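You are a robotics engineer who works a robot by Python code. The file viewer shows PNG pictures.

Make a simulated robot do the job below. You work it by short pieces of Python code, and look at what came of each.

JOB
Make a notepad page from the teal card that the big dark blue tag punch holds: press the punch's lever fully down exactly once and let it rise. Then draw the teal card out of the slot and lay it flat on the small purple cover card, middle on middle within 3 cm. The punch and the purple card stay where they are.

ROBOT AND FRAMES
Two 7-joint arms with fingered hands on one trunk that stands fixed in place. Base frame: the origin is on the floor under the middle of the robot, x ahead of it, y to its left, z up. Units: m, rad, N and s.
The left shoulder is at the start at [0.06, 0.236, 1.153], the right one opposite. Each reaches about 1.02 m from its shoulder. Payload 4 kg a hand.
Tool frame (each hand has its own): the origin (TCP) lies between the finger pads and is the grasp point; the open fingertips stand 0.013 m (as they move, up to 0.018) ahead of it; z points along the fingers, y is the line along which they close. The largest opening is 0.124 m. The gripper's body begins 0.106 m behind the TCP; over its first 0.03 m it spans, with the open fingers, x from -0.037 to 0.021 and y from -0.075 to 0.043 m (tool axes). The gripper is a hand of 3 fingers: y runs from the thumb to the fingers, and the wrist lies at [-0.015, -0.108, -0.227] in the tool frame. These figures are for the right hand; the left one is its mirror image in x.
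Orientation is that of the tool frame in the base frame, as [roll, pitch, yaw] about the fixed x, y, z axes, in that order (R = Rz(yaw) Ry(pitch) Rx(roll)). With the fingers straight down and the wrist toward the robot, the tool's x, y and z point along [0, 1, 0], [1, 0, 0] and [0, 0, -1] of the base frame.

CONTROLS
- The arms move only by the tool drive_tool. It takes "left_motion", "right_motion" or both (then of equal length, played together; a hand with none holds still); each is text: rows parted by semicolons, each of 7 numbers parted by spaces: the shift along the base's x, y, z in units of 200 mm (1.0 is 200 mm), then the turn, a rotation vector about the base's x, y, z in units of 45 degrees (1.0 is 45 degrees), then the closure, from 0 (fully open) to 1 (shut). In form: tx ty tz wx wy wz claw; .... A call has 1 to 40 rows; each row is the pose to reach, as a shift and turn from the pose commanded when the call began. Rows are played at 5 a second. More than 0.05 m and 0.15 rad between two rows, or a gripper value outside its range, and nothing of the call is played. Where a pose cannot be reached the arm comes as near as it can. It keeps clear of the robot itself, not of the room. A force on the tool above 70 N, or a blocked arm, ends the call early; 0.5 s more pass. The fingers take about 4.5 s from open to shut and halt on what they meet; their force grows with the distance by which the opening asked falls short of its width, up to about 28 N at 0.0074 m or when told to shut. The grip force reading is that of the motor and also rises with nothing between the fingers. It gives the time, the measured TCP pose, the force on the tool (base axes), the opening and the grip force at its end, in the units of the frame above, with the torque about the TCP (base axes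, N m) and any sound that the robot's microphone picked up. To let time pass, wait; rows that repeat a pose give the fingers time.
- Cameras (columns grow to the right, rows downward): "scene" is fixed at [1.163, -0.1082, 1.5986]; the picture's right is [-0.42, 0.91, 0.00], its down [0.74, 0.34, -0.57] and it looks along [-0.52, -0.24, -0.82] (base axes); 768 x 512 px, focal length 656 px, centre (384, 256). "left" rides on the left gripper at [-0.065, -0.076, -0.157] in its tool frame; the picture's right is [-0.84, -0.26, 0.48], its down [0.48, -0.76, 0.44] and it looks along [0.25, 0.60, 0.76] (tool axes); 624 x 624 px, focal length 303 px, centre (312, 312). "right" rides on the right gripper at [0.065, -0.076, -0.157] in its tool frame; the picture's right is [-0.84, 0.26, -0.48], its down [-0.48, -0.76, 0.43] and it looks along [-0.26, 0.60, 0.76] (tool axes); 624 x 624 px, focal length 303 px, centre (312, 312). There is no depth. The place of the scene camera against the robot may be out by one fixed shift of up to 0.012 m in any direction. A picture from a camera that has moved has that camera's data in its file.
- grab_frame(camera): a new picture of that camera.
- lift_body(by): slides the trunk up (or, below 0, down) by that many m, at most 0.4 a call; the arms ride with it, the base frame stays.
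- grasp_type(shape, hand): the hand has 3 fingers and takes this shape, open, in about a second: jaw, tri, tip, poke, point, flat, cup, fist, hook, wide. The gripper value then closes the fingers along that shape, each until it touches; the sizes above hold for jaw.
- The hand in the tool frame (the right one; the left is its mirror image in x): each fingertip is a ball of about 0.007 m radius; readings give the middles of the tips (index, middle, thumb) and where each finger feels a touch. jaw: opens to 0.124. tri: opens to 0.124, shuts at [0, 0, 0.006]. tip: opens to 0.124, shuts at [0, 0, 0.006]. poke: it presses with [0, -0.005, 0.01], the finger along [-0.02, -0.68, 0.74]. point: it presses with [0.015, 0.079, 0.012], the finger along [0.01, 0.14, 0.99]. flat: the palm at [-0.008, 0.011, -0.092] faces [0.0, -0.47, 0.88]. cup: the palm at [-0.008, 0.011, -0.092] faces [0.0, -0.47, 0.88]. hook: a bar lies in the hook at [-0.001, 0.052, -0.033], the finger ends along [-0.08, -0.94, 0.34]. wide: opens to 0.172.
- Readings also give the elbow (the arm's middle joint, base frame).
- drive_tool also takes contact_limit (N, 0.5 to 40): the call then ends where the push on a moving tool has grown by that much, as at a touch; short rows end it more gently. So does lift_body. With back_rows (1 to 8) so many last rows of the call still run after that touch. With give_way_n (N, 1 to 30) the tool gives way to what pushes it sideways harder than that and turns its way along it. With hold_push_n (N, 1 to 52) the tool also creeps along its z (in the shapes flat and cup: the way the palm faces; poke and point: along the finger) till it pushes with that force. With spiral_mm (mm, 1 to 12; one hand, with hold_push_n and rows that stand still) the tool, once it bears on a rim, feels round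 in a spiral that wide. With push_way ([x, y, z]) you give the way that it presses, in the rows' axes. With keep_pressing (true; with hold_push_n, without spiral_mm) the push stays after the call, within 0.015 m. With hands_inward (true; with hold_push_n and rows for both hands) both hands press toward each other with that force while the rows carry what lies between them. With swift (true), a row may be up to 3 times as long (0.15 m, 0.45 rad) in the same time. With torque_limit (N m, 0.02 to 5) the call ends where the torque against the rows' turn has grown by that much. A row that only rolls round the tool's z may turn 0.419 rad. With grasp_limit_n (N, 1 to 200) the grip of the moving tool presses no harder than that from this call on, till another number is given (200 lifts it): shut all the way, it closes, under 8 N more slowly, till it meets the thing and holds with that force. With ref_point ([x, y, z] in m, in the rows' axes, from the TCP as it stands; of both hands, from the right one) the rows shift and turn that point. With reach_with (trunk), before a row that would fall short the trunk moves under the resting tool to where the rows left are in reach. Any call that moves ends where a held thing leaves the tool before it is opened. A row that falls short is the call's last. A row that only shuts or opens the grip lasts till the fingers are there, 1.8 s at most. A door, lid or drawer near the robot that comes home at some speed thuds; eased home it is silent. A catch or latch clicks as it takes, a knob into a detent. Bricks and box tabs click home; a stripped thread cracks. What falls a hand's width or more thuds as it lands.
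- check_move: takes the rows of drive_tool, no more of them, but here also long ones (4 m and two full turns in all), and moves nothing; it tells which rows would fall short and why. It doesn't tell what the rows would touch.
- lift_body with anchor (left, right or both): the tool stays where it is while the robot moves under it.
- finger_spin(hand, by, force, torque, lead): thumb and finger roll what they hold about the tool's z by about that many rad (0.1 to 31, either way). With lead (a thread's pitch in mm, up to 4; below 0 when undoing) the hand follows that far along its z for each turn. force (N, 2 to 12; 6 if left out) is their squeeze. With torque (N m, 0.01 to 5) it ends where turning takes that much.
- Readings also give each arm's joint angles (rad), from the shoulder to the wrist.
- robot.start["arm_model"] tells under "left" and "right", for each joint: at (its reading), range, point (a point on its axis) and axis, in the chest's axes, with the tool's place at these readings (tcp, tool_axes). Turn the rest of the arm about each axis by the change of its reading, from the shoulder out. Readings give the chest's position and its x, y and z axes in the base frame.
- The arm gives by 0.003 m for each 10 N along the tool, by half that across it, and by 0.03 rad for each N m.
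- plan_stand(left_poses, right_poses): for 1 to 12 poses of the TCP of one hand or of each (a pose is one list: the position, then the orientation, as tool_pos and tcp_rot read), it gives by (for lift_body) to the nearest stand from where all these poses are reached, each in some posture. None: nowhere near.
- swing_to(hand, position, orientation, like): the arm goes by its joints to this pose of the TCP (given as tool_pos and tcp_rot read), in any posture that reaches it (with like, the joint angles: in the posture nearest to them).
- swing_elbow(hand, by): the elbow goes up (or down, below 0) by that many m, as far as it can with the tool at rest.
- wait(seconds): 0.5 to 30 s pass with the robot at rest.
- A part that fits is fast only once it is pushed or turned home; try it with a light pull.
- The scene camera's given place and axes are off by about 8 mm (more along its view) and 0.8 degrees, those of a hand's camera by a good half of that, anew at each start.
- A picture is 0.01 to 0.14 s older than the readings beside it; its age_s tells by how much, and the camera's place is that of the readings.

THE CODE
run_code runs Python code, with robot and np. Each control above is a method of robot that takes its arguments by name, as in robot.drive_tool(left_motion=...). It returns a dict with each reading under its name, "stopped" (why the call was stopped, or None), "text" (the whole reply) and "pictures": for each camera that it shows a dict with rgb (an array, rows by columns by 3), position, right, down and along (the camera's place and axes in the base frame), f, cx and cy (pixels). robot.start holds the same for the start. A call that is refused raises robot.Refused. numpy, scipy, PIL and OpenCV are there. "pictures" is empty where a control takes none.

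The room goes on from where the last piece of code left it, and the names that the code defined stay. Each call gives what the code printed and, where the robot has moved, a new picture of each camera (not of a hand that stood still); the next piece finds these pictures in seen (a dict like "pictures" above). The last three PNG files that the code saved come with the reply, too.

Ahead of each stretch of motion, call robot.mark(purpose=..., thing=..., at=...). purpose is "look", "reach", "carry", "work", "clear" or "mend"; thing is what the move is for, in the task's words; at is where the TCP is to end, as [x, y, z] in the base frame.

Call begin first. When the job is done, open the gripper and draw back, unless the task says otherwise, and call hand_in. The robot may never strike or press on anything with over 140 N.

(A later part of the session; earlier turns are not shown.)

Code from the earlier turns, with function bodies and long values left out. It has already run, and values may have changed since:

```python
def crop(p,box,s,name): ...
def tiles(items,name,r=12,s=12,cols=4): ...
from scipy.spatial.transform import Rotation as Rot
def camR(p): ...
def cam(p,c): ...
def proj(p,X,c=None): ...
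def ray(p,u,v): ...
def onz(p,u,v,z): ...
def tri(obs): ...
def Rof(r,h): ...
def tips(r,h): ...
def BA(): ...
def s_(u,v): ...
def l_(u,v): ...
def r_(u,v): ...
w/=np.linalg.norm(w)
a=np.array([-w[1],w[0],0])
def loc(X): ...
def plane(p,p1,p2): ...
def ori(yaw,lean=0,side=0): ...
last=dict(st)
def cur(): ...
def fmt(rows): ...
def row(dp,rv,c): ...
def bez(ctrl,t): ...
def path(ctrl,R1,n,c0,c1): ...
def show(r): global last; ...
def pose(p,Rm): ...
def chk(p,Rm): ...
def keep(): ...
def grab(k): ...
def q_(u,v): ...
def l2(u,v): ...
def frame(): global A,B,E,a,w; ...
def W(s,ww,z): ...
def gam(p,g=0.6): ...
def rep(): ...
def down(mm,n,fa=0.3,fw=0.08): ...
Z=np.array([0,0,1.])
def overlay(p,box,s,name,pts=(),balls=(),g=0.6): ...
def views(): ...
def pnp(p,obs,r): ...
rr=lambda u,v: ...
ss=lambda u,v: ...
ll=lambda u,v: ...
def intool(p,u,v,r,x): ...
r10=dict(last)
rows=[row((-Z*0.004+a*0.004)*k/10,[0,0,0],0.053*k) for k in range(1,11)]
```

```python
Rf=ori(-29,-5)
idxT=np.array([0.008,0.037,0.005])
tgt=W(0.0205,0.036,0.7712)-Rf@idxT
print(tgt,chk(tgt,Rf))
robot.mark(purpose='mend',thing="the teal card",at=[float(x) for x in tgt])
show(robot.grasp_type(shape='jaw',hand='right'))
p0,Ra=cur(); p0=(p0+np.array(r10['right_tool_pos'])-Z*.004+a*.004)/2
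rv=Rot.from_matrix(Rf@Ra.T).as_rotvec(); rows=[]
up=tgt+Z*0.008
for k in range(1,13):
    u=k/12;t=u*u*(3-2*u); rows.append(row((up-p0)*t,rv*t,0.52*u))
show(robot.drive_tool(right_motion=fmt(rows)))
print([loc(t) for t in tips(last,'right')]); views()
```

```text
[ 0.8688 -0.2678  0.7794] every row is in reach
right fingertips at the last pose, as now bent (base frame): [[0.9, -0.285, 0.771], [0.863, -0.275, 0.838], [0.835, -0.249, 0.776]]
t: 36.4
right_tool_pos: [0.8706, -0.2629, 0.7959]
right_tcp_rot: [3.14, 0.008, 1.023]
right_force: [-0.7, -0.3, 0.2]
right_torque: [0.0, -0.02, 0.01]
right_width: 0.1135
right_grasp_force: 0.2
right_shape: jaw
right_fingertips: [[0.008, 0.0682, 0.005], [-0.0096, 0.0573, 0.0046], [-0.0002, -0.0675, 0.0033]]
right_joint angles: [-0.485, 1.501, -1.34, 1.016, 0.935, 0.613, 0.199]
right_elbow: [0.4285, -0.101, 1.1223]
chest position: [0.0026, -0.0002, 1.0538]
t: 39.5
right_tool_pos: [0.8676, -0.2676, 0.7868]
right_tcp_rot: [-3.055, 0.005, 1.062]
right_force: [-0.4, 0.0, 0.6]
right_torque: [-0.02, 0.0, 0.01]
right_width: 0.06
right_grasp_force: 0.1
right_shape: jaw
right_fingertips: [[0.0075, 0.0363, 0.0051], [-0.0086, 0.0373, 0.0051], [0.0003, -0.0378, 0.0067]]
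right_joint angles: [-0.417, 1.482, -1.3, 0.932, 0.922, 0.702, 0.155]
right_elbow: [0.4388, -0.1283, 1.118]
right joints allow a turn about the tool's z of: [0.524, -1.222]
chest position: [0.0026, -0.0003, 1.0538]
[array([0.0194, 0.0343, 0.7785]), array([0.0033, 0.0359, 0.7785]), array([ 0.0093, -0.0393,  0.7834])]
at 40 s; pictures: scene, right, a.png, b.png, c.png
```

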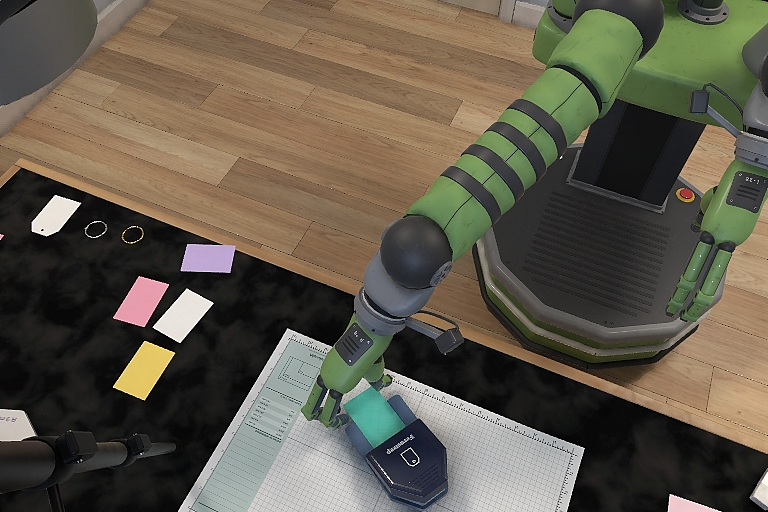

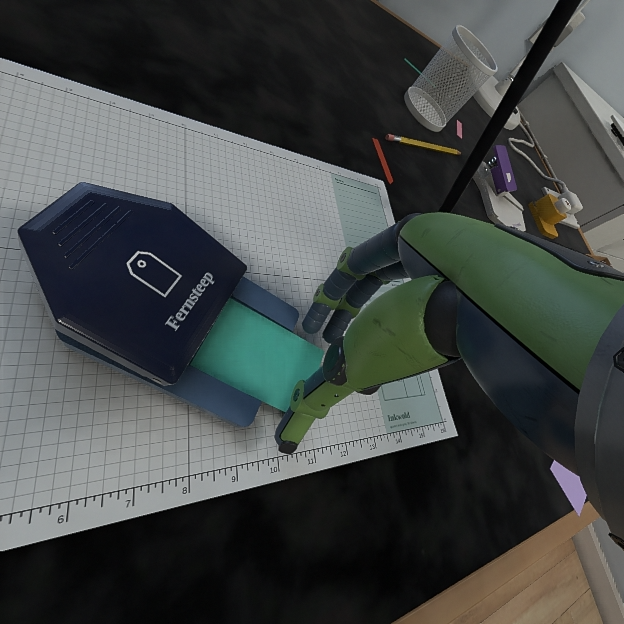

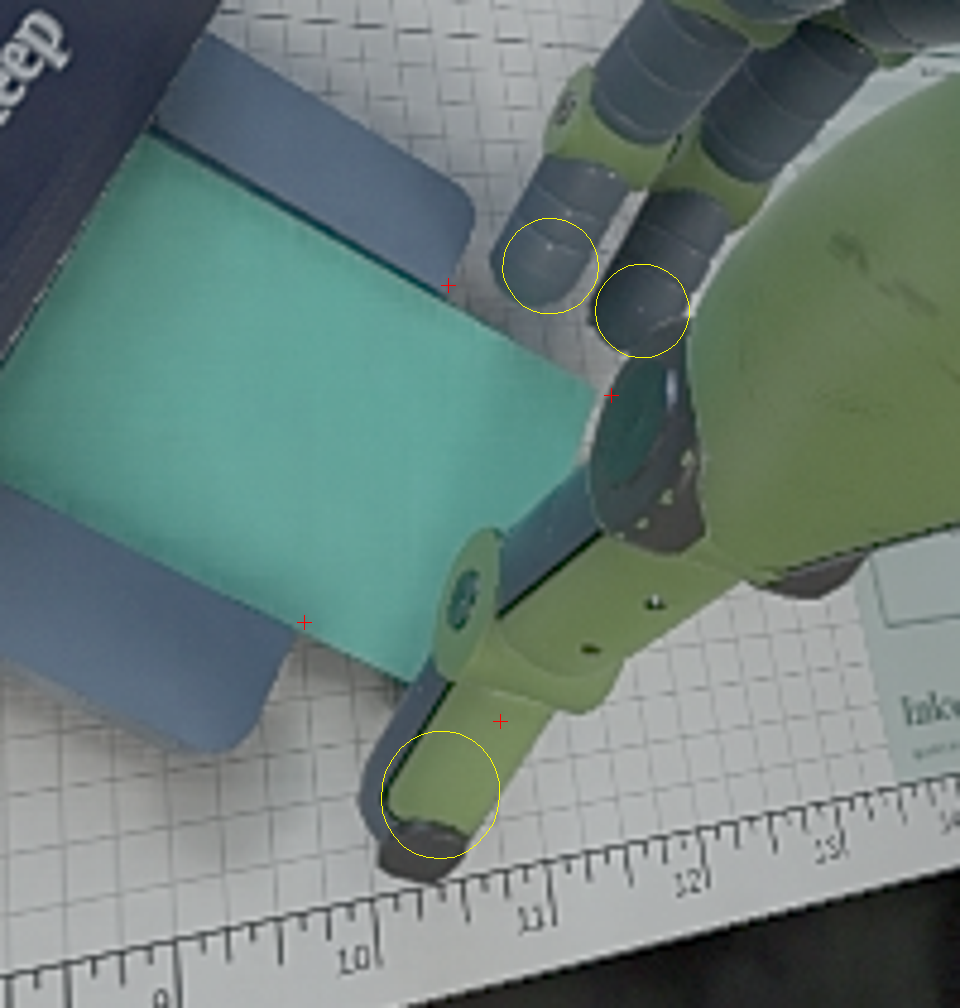

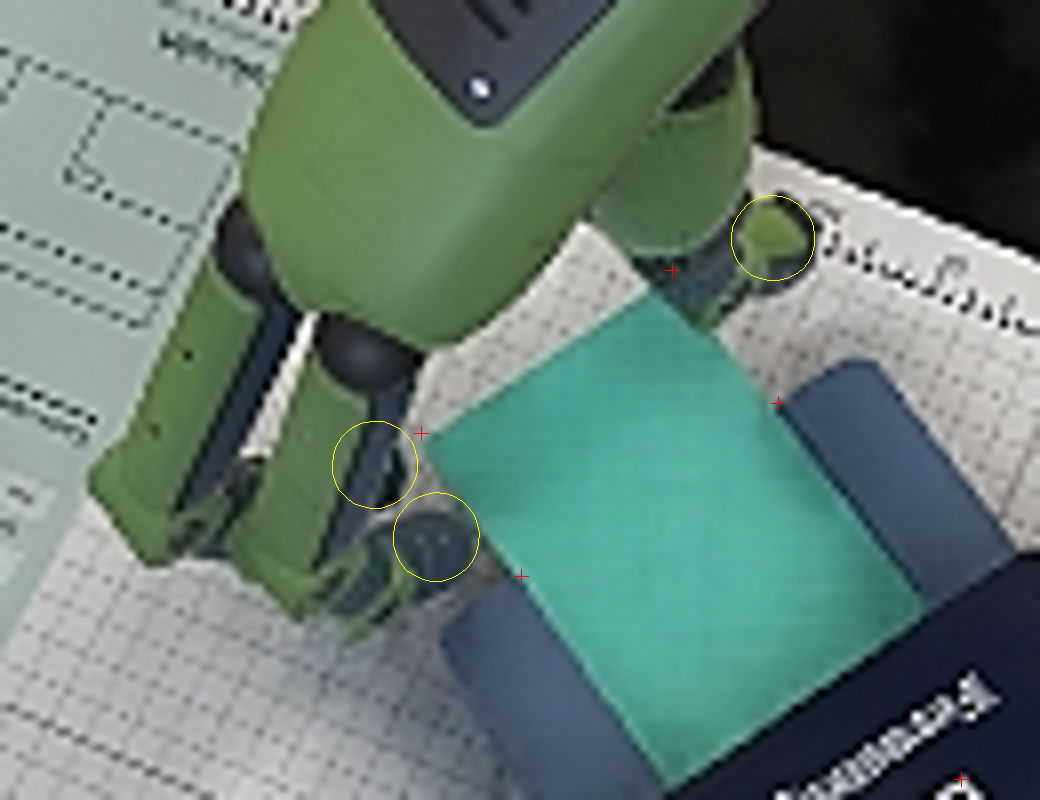

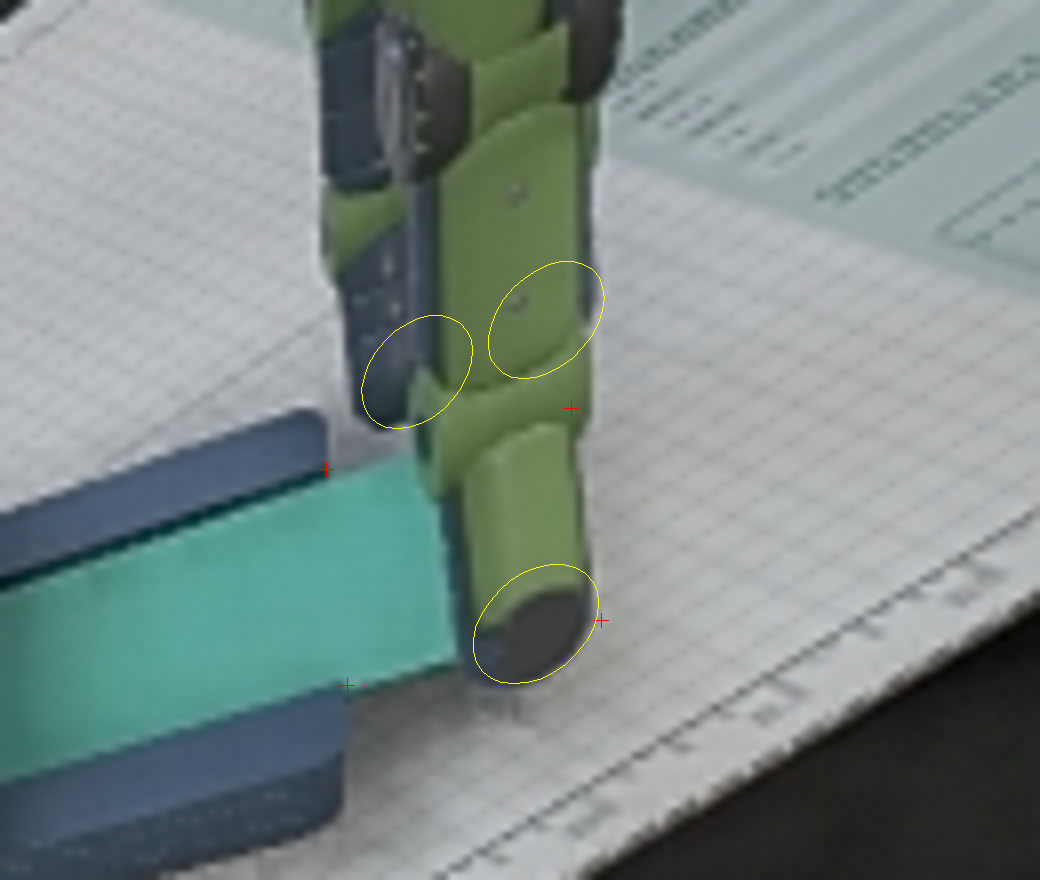

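```python
def rel(lst,c,**kw):
    rows=[row(a*p[0]/1000+w*p[1]/1000+Z*p[2]/1000,[0,0,0],p[3] if len(p)>3 else c) for p in lst]
    show(robot.drive_tool(right_motion=fmt(rows),**kw)); print([loc(t) for t in tips(last,'right')]); views()
rel([(0.4,0,-3),(0.8,0,-6.5),(1.2,-0.5,-8.6),(1.2,-2.5,-8.6),(1.2,-4.5,-8.6)],0.52)
```

```text
t: 41.1
right_tool_pos: [0.865, -0.2653, 0.7789]
right_tcp_rot: [-3.056, 0.003, 1.062]
right_force: [0.9, -0.3, 1.0]
right_torque: [-0.01, -0.04, -0.01]
right_width: 0.0609
right_grasp_force: 0.1
right_shape: jaw
right_fingertips: [[0.0089, 0.0374, 0.0057], [-0.0085, 0.037, 0.005], [0.0003, -0.0378, 0.0067]]
right_touch: [[0.0118, 0.0371, 0.0131], -, -]
right_joint angles: [-0.422, 1.489, -1.29, 0.948, 0.923, 0.681, 0.152]
right_elbow: [0.4375, -0.1241, 1.1196]
right joints allow a turn about the tool's z of: [0.698, -1.222]
chest position: [0.0025, -0.0003, 1.0538]
[array([0.0214, 0.0319, 0.77  ]), array([0.004 , 0.0322, 0.7708]), array([ 0.0099, -0.0428,  0.7755])]
at 41 s; pictures: scene, right, a.png, b.png, c.png
```

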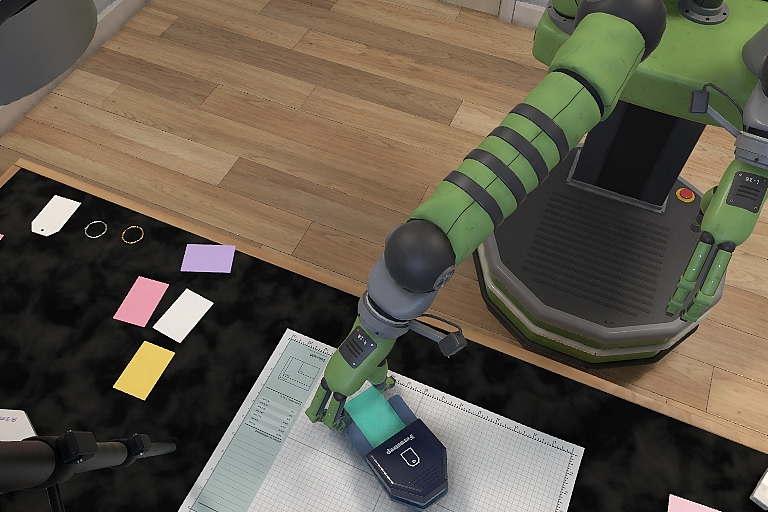

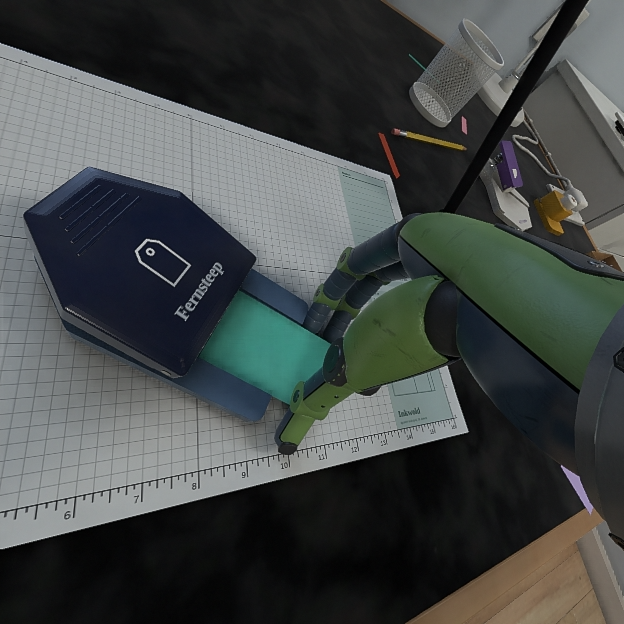

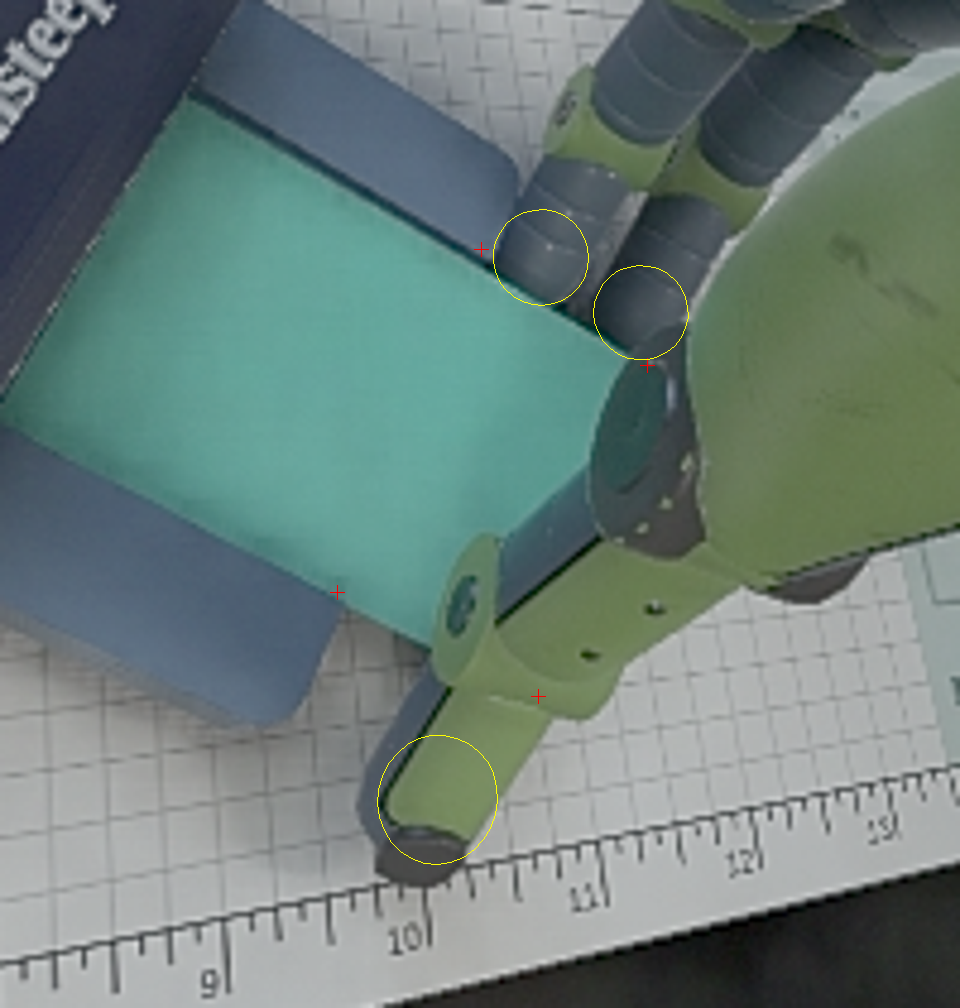

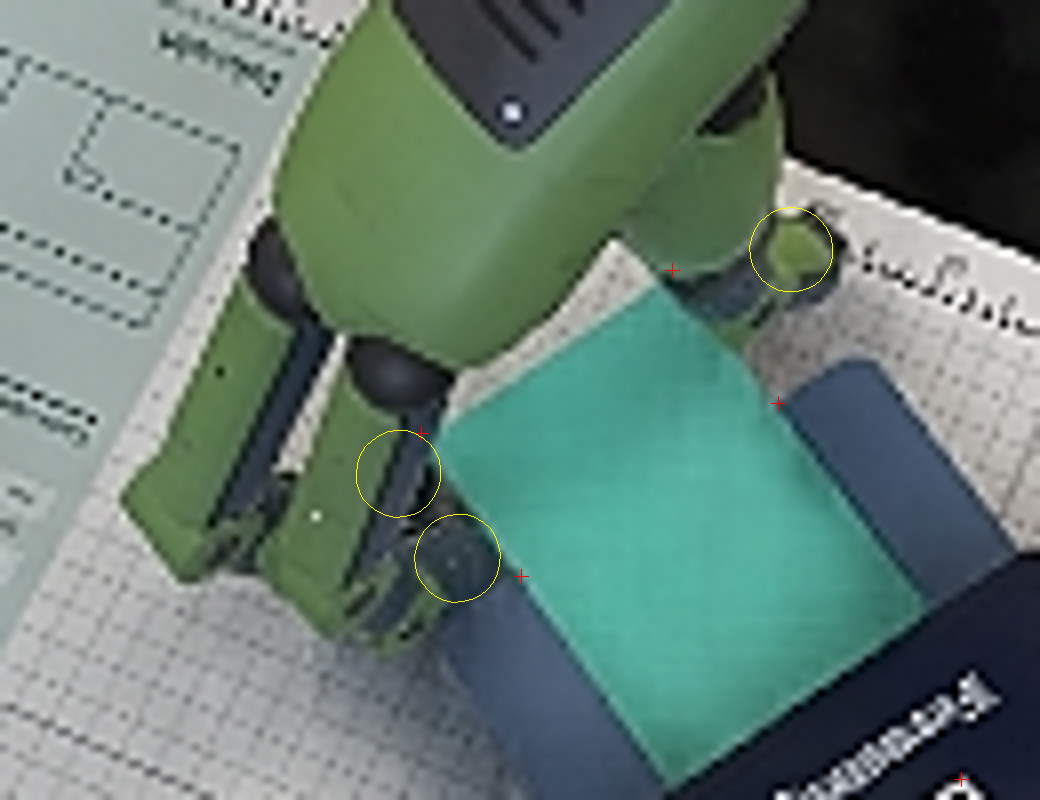

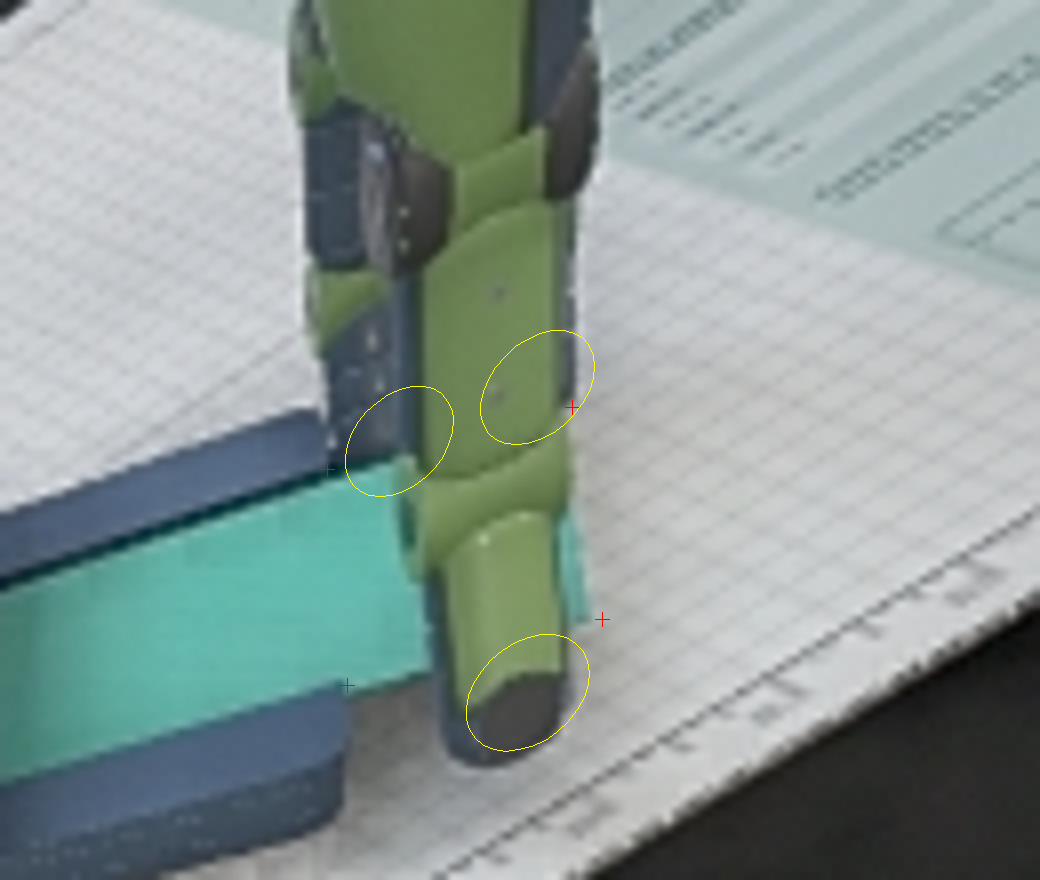

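```python
rel([(0,-1.2,0),(0,-2.0,0.5),(-0.1,-2.4,2.5),(-0.2,-2.8,5),(-0.4,-3.5,8),(-0.5,-4.3,11)],0.52)
```

```text
t: 42.7
right_tool_pos: [0.8603, -0.2623, 0.7891]
right_tcp_rot: [-3.055, 0.003, 1.062]
right_force: [1.4, -0.6, -0.4]
right_torque: [0.0, -0.01, 0.0]
right_width: 0.0608
right_grasp_force: 0.1
right_shape: jaw
right_fingertips: [[0.0089, 0.0374, 0.0057], [-0.0085, 0.037, 0.005], [0.0003, -0.0378, 0.0067]]
right_joint angles: [-0.445, 1.468, -1.285, 0.984, 0.918, 0.679, 0.138]
right_elbow: [0.4345, -0.1154, 1.1297]
right joints allow a turn about the tool's z of: [0.698, -1.396]
chest position: [0.0025, -0.0002, 1.0538]
[array([0.0215, 0.0263, 0.7802]), array([0.0041, 0.0266, 0.7809]), array([ 0.01  , -0.0483,  0.7857])]
at 43 s; pictures: scene, right, a.png, b.png, c.png
```

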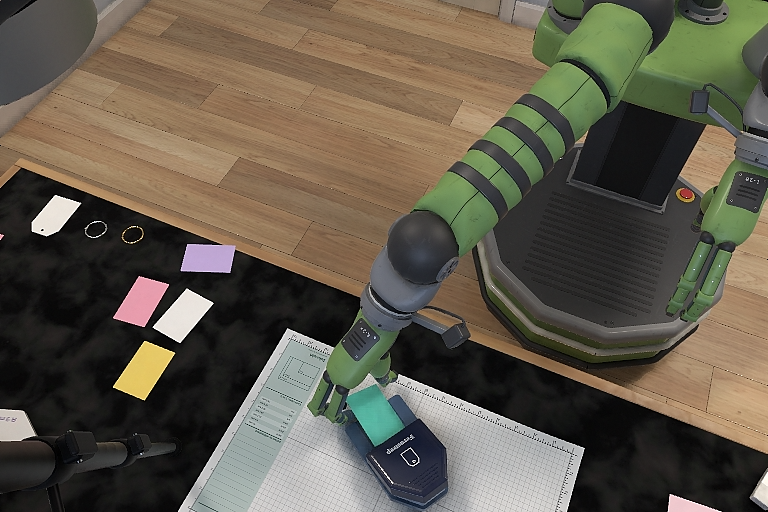

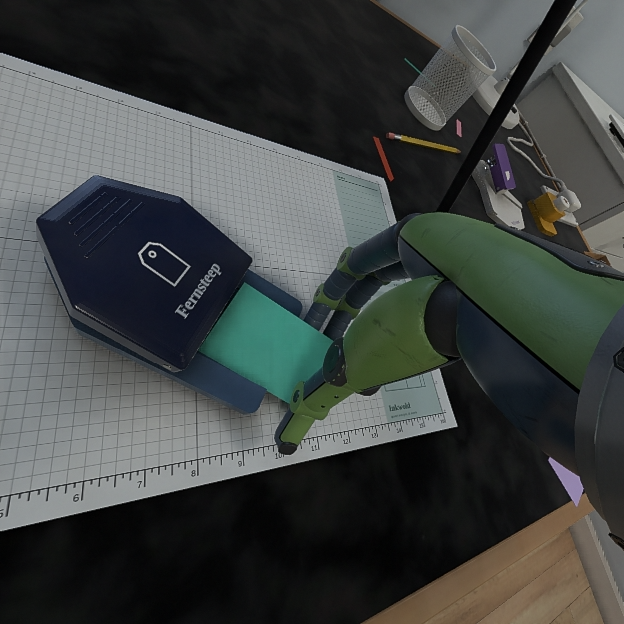

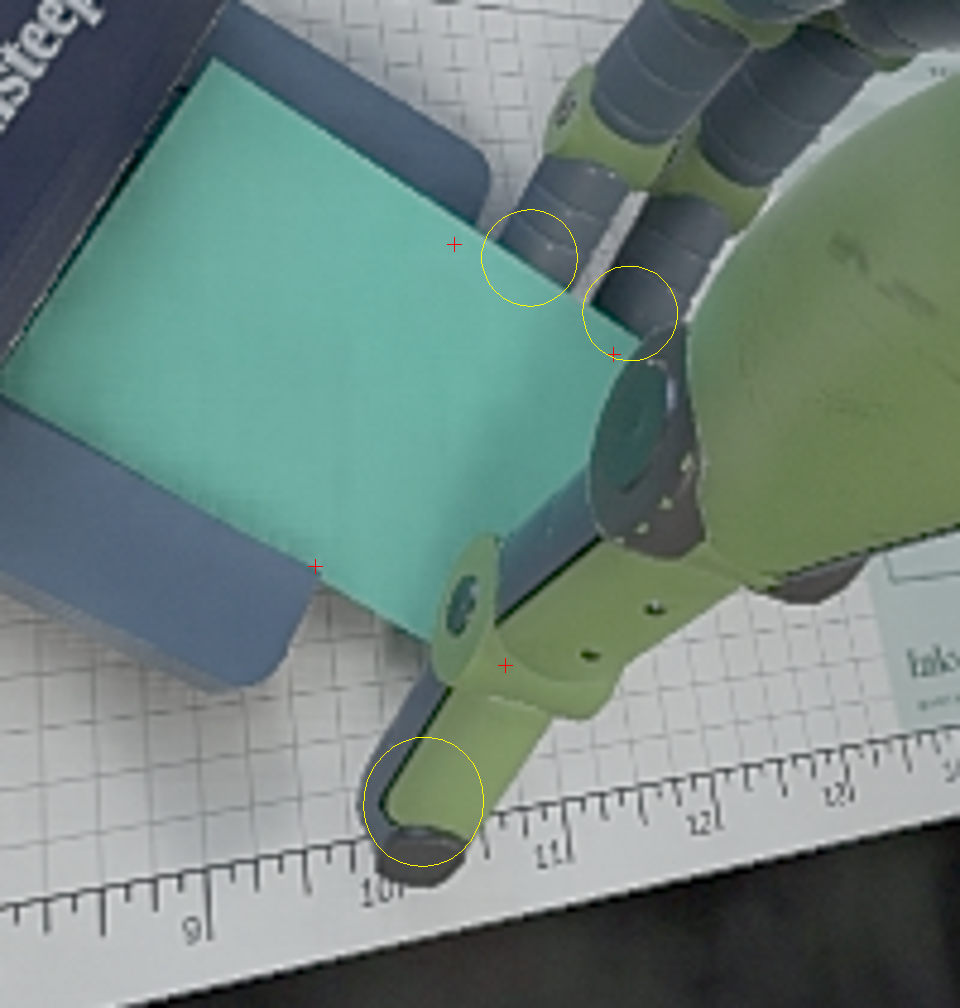

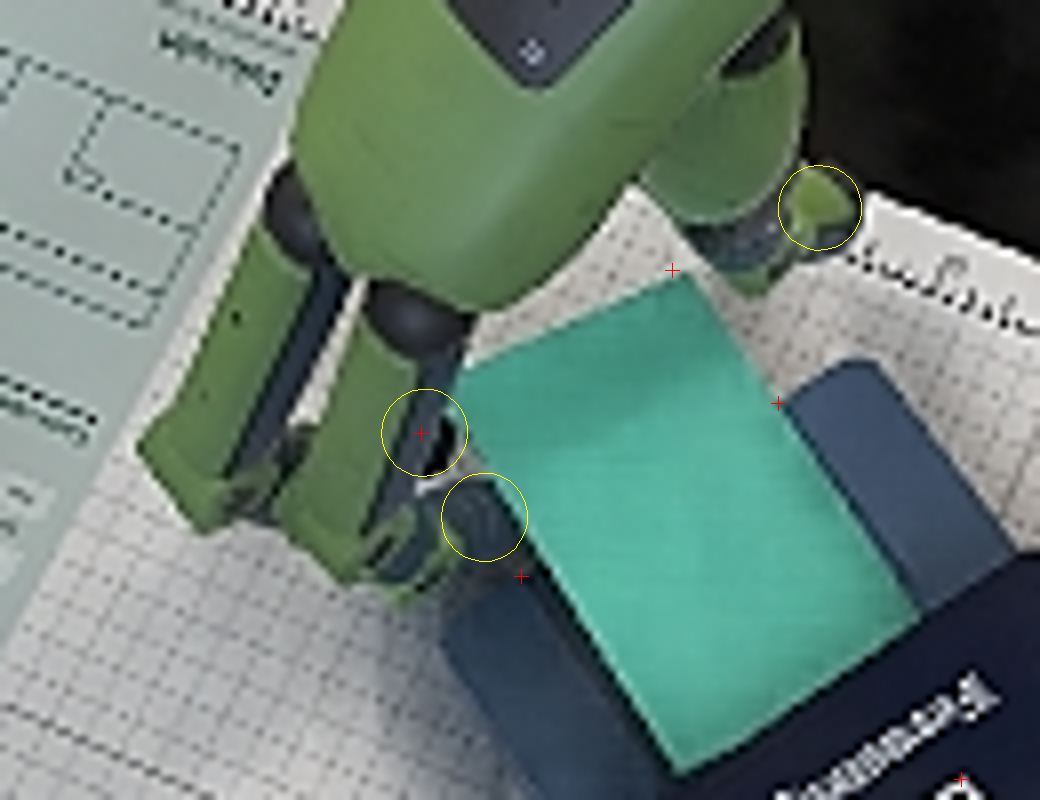

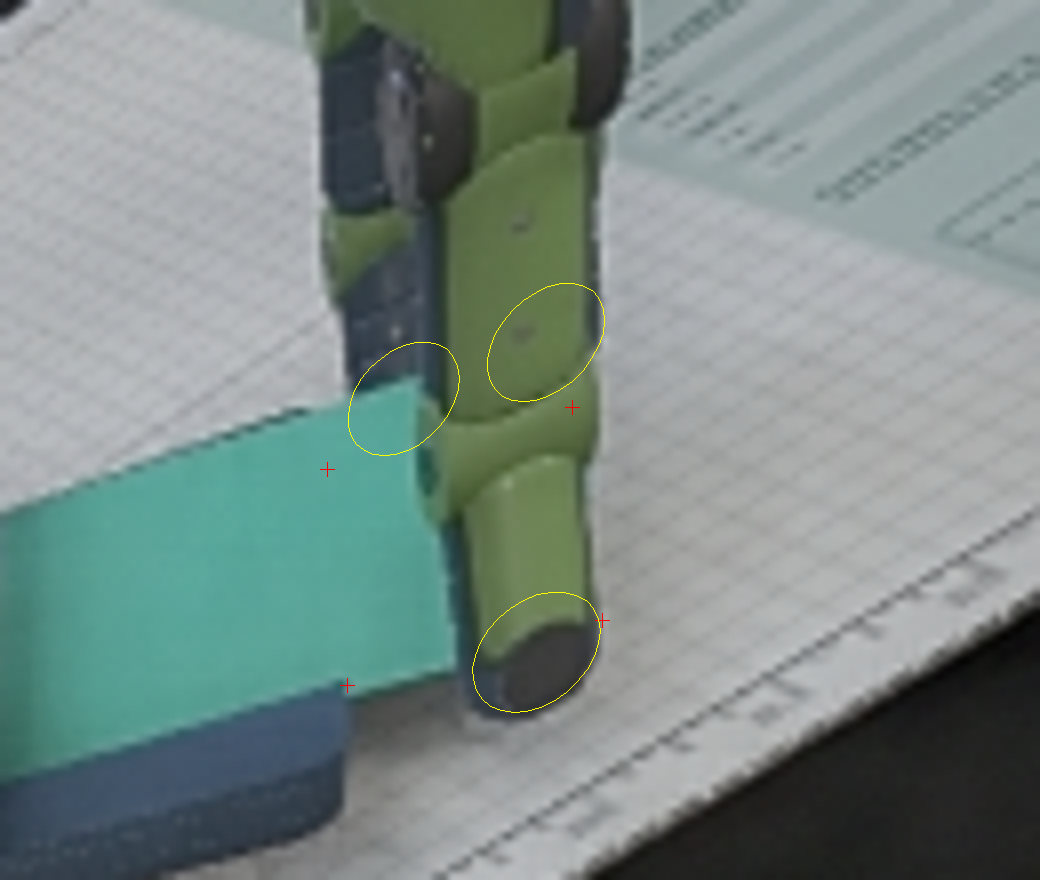

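```python
rel([(12*max(0,(k-1))/7,0.5*k/8,9*k/8,0.52+0.28*k/8) for k in range(1,9)],0.8)
```

```text
t: 44.9
right_tool_pos: [0.8682, -0.2529, 0.7982]
right_tcp_rot: [-3.055, 0.005, 1.062]
right_force: [-0.8, -0.9, 0.9]
right_torque: [0.0, 0.0, 0.0]
right_width: 0.0251
right_grasp_force: 0.1
right_shape: jaw
right_fingertips: [[0.0076, 0.0179, 0.0039], [-0.0102, 0.0189, 0.0034], [-0.0001, -0.0197, 0.0082]]
right_joint angles: [-0.438, 1.477, -1.304, 0.927, 0.897, 0.719, 0.187]
right_elbow: [0.4332, -0.1176, 1.1263]
right joints allow a turn about the tool's z of: [0.524, -1.222]
chest position: [0.0026, -0.0003, 1.0538]
[array([0.0316, 0.0089, 0.7927]), array([0.0139, 0.0107, 0.7932]), array([ 0.0225, -0.0286,  0.7917])]
at 45 s; pictures: scene, right, a.png, b.png, c.png
```

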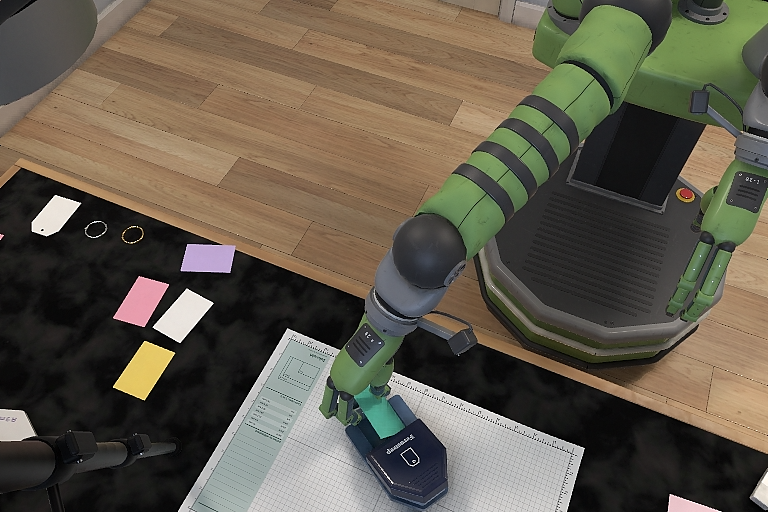

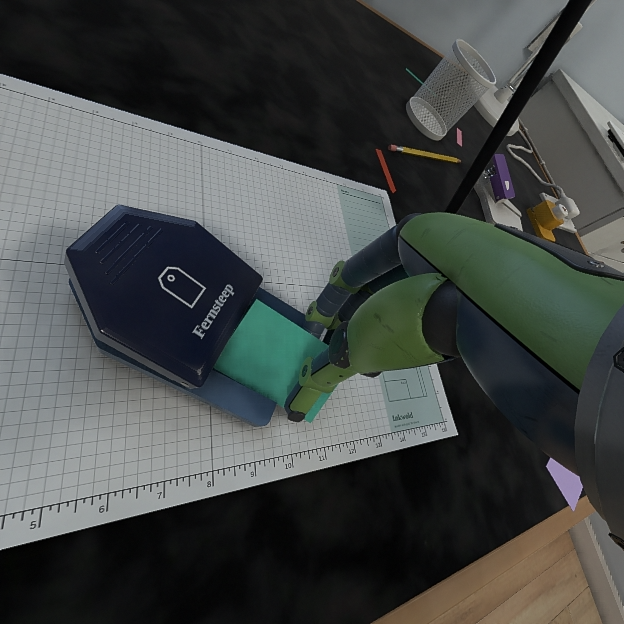

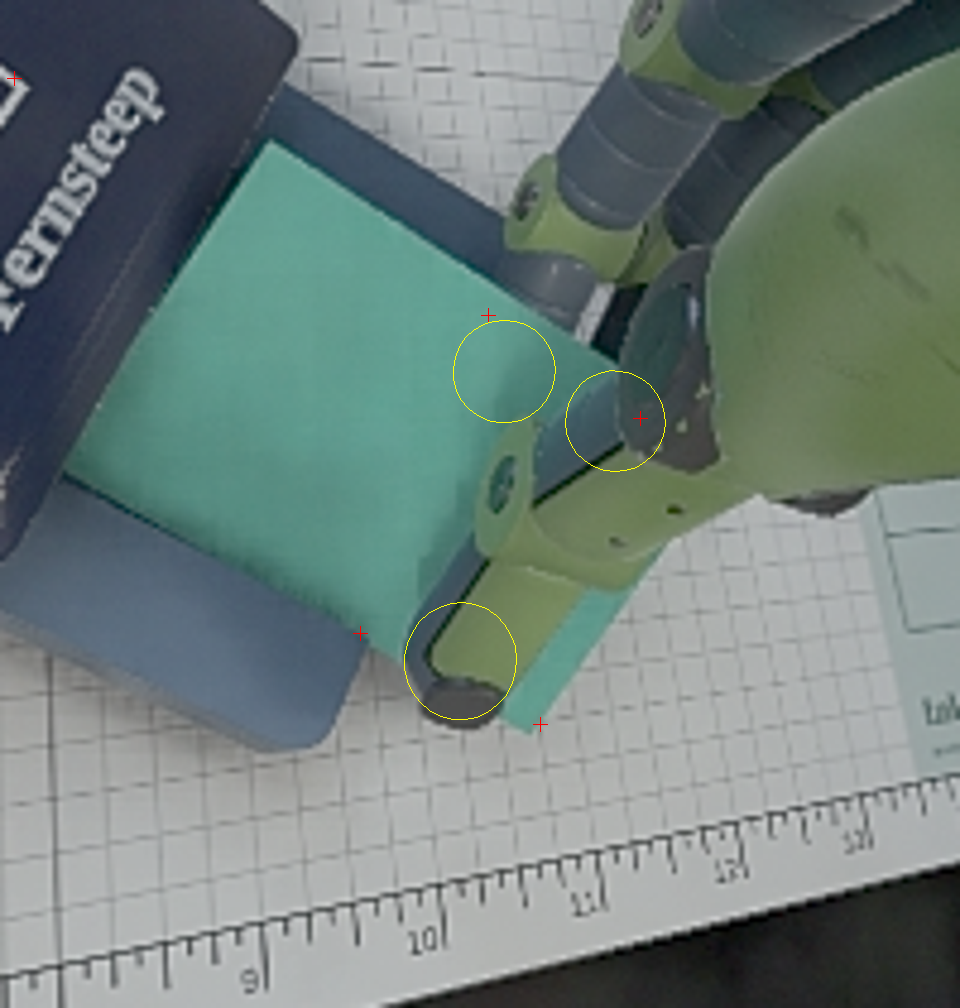

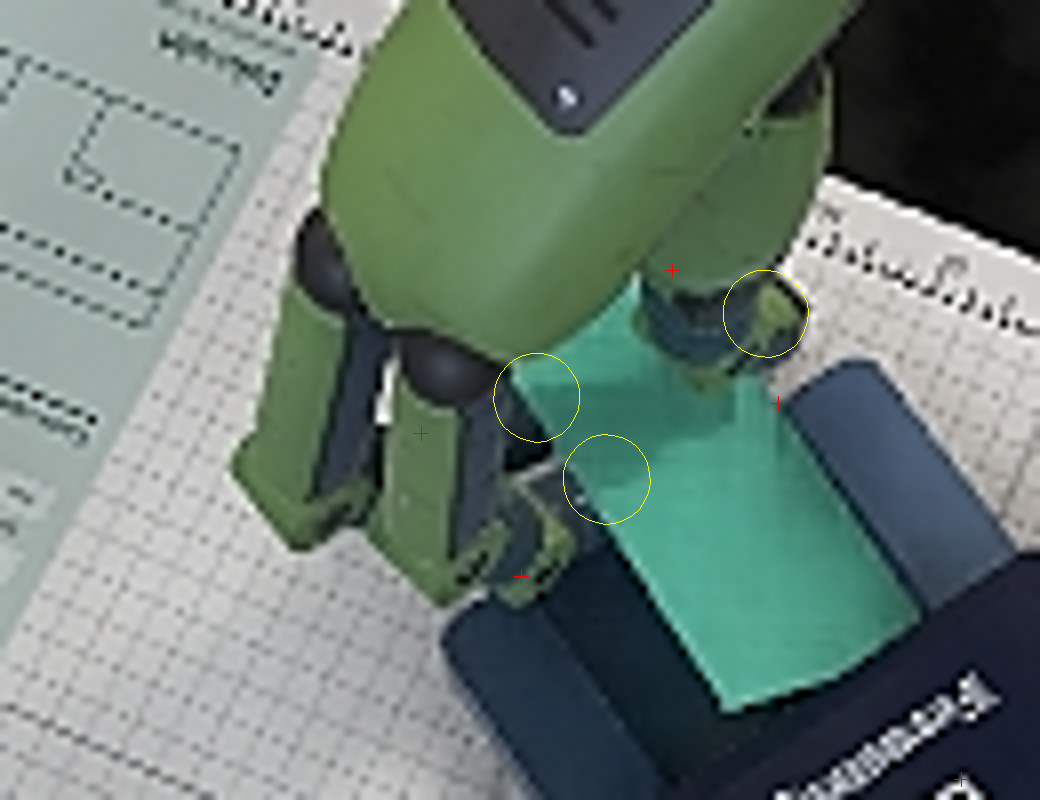

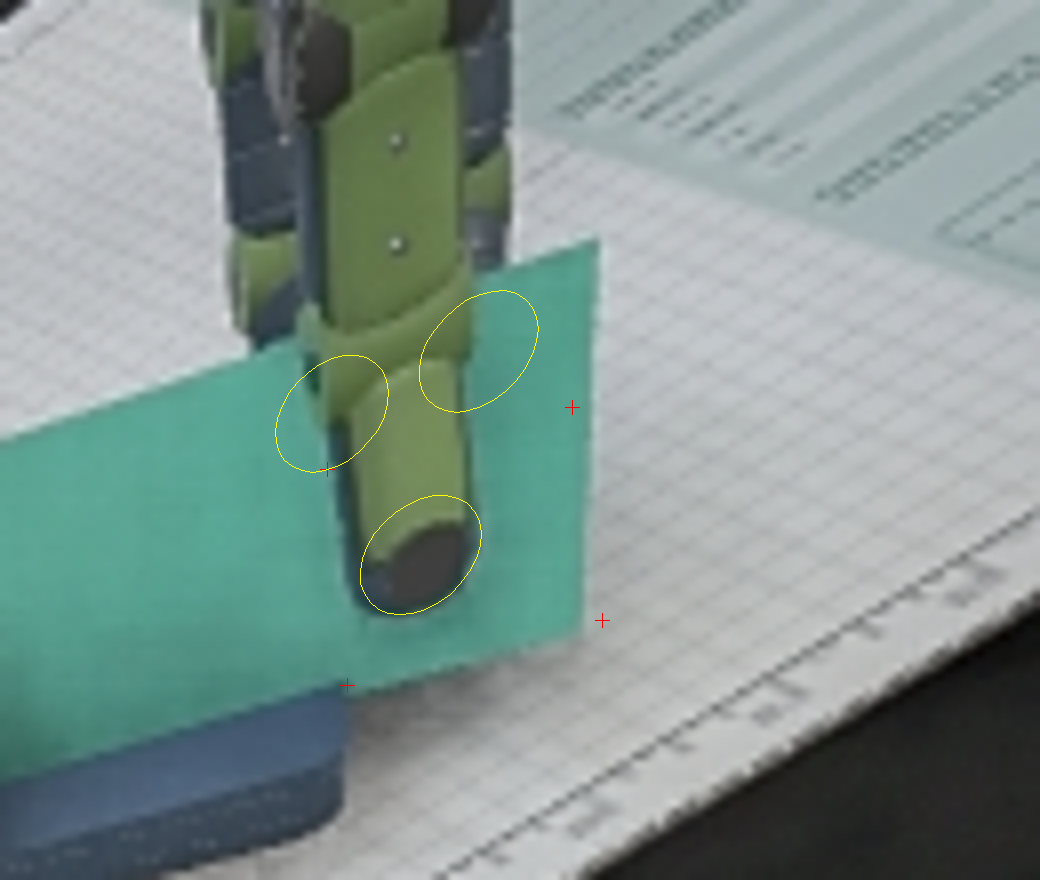

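```python
R11=grab('right'); print('IP',intool(R11,200+503/4.8,270+484/4.8,last,.011))
n=8
rows=[row((a*0.002-w*0.004+Z*0.011)*min(1,k/6),[0,0,-np.radians(2.4)*min(1,k/6)],0.8+0.2*k/n) for k in range(1,n+1)]
rows+=[rows[-1]]*2
show(robot.drive_tool(right_motion=fmt(rows),grasp_limit_n=6)); print([loc(t) for t in tips(last,'right')]); views()
```

```text
IP [ 0.011  -0.0082 -0.0169]
t: 47.7
right_tool_pos: [0.8671, -0.2496, 0.8089]
right_tcp_rot: [-3.054, -0.002, 1.018]
right_force: [0.4, -0.1, 0.2]
right_mean force: [0.19, -0.07, 0.26]
right_torque: [-0.01, 0.01, 0.0]
right_width: 0.0029
right_grasp_force: 5.6
right_shape: jaw
right_fingertips: [[0.0068, 0.0065, 0.0042], [-0.009, 0.009, 0.0048], [-0.001, -0.0058, 0.0073]]
right_touch: [[0.0058, 0.002, 0.0035], [-0.009, 0.0019, 0.0027], [0.0009, 0.0024, 0.004]]
right_joint angles: [-0.461, 1.471, -1.323, 0.941, 0.887, 0.738, 0.241]
right_elbow: [0.4351, -0.1103, 1.1304]
right joints allow a turn about the tool's z of: [0.524, -1.396]
chest position: [0.0026, -0.0002, 1.0538]
[array([ 0.0324, -0.0048,  0.8042]), array([ 0.0166, -0.0024,  0.8033]), array([ 0.0247, -0.0173,  0.8021])]
at 48 s; pictures: scene, right, a.png, b.png, c.png
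```

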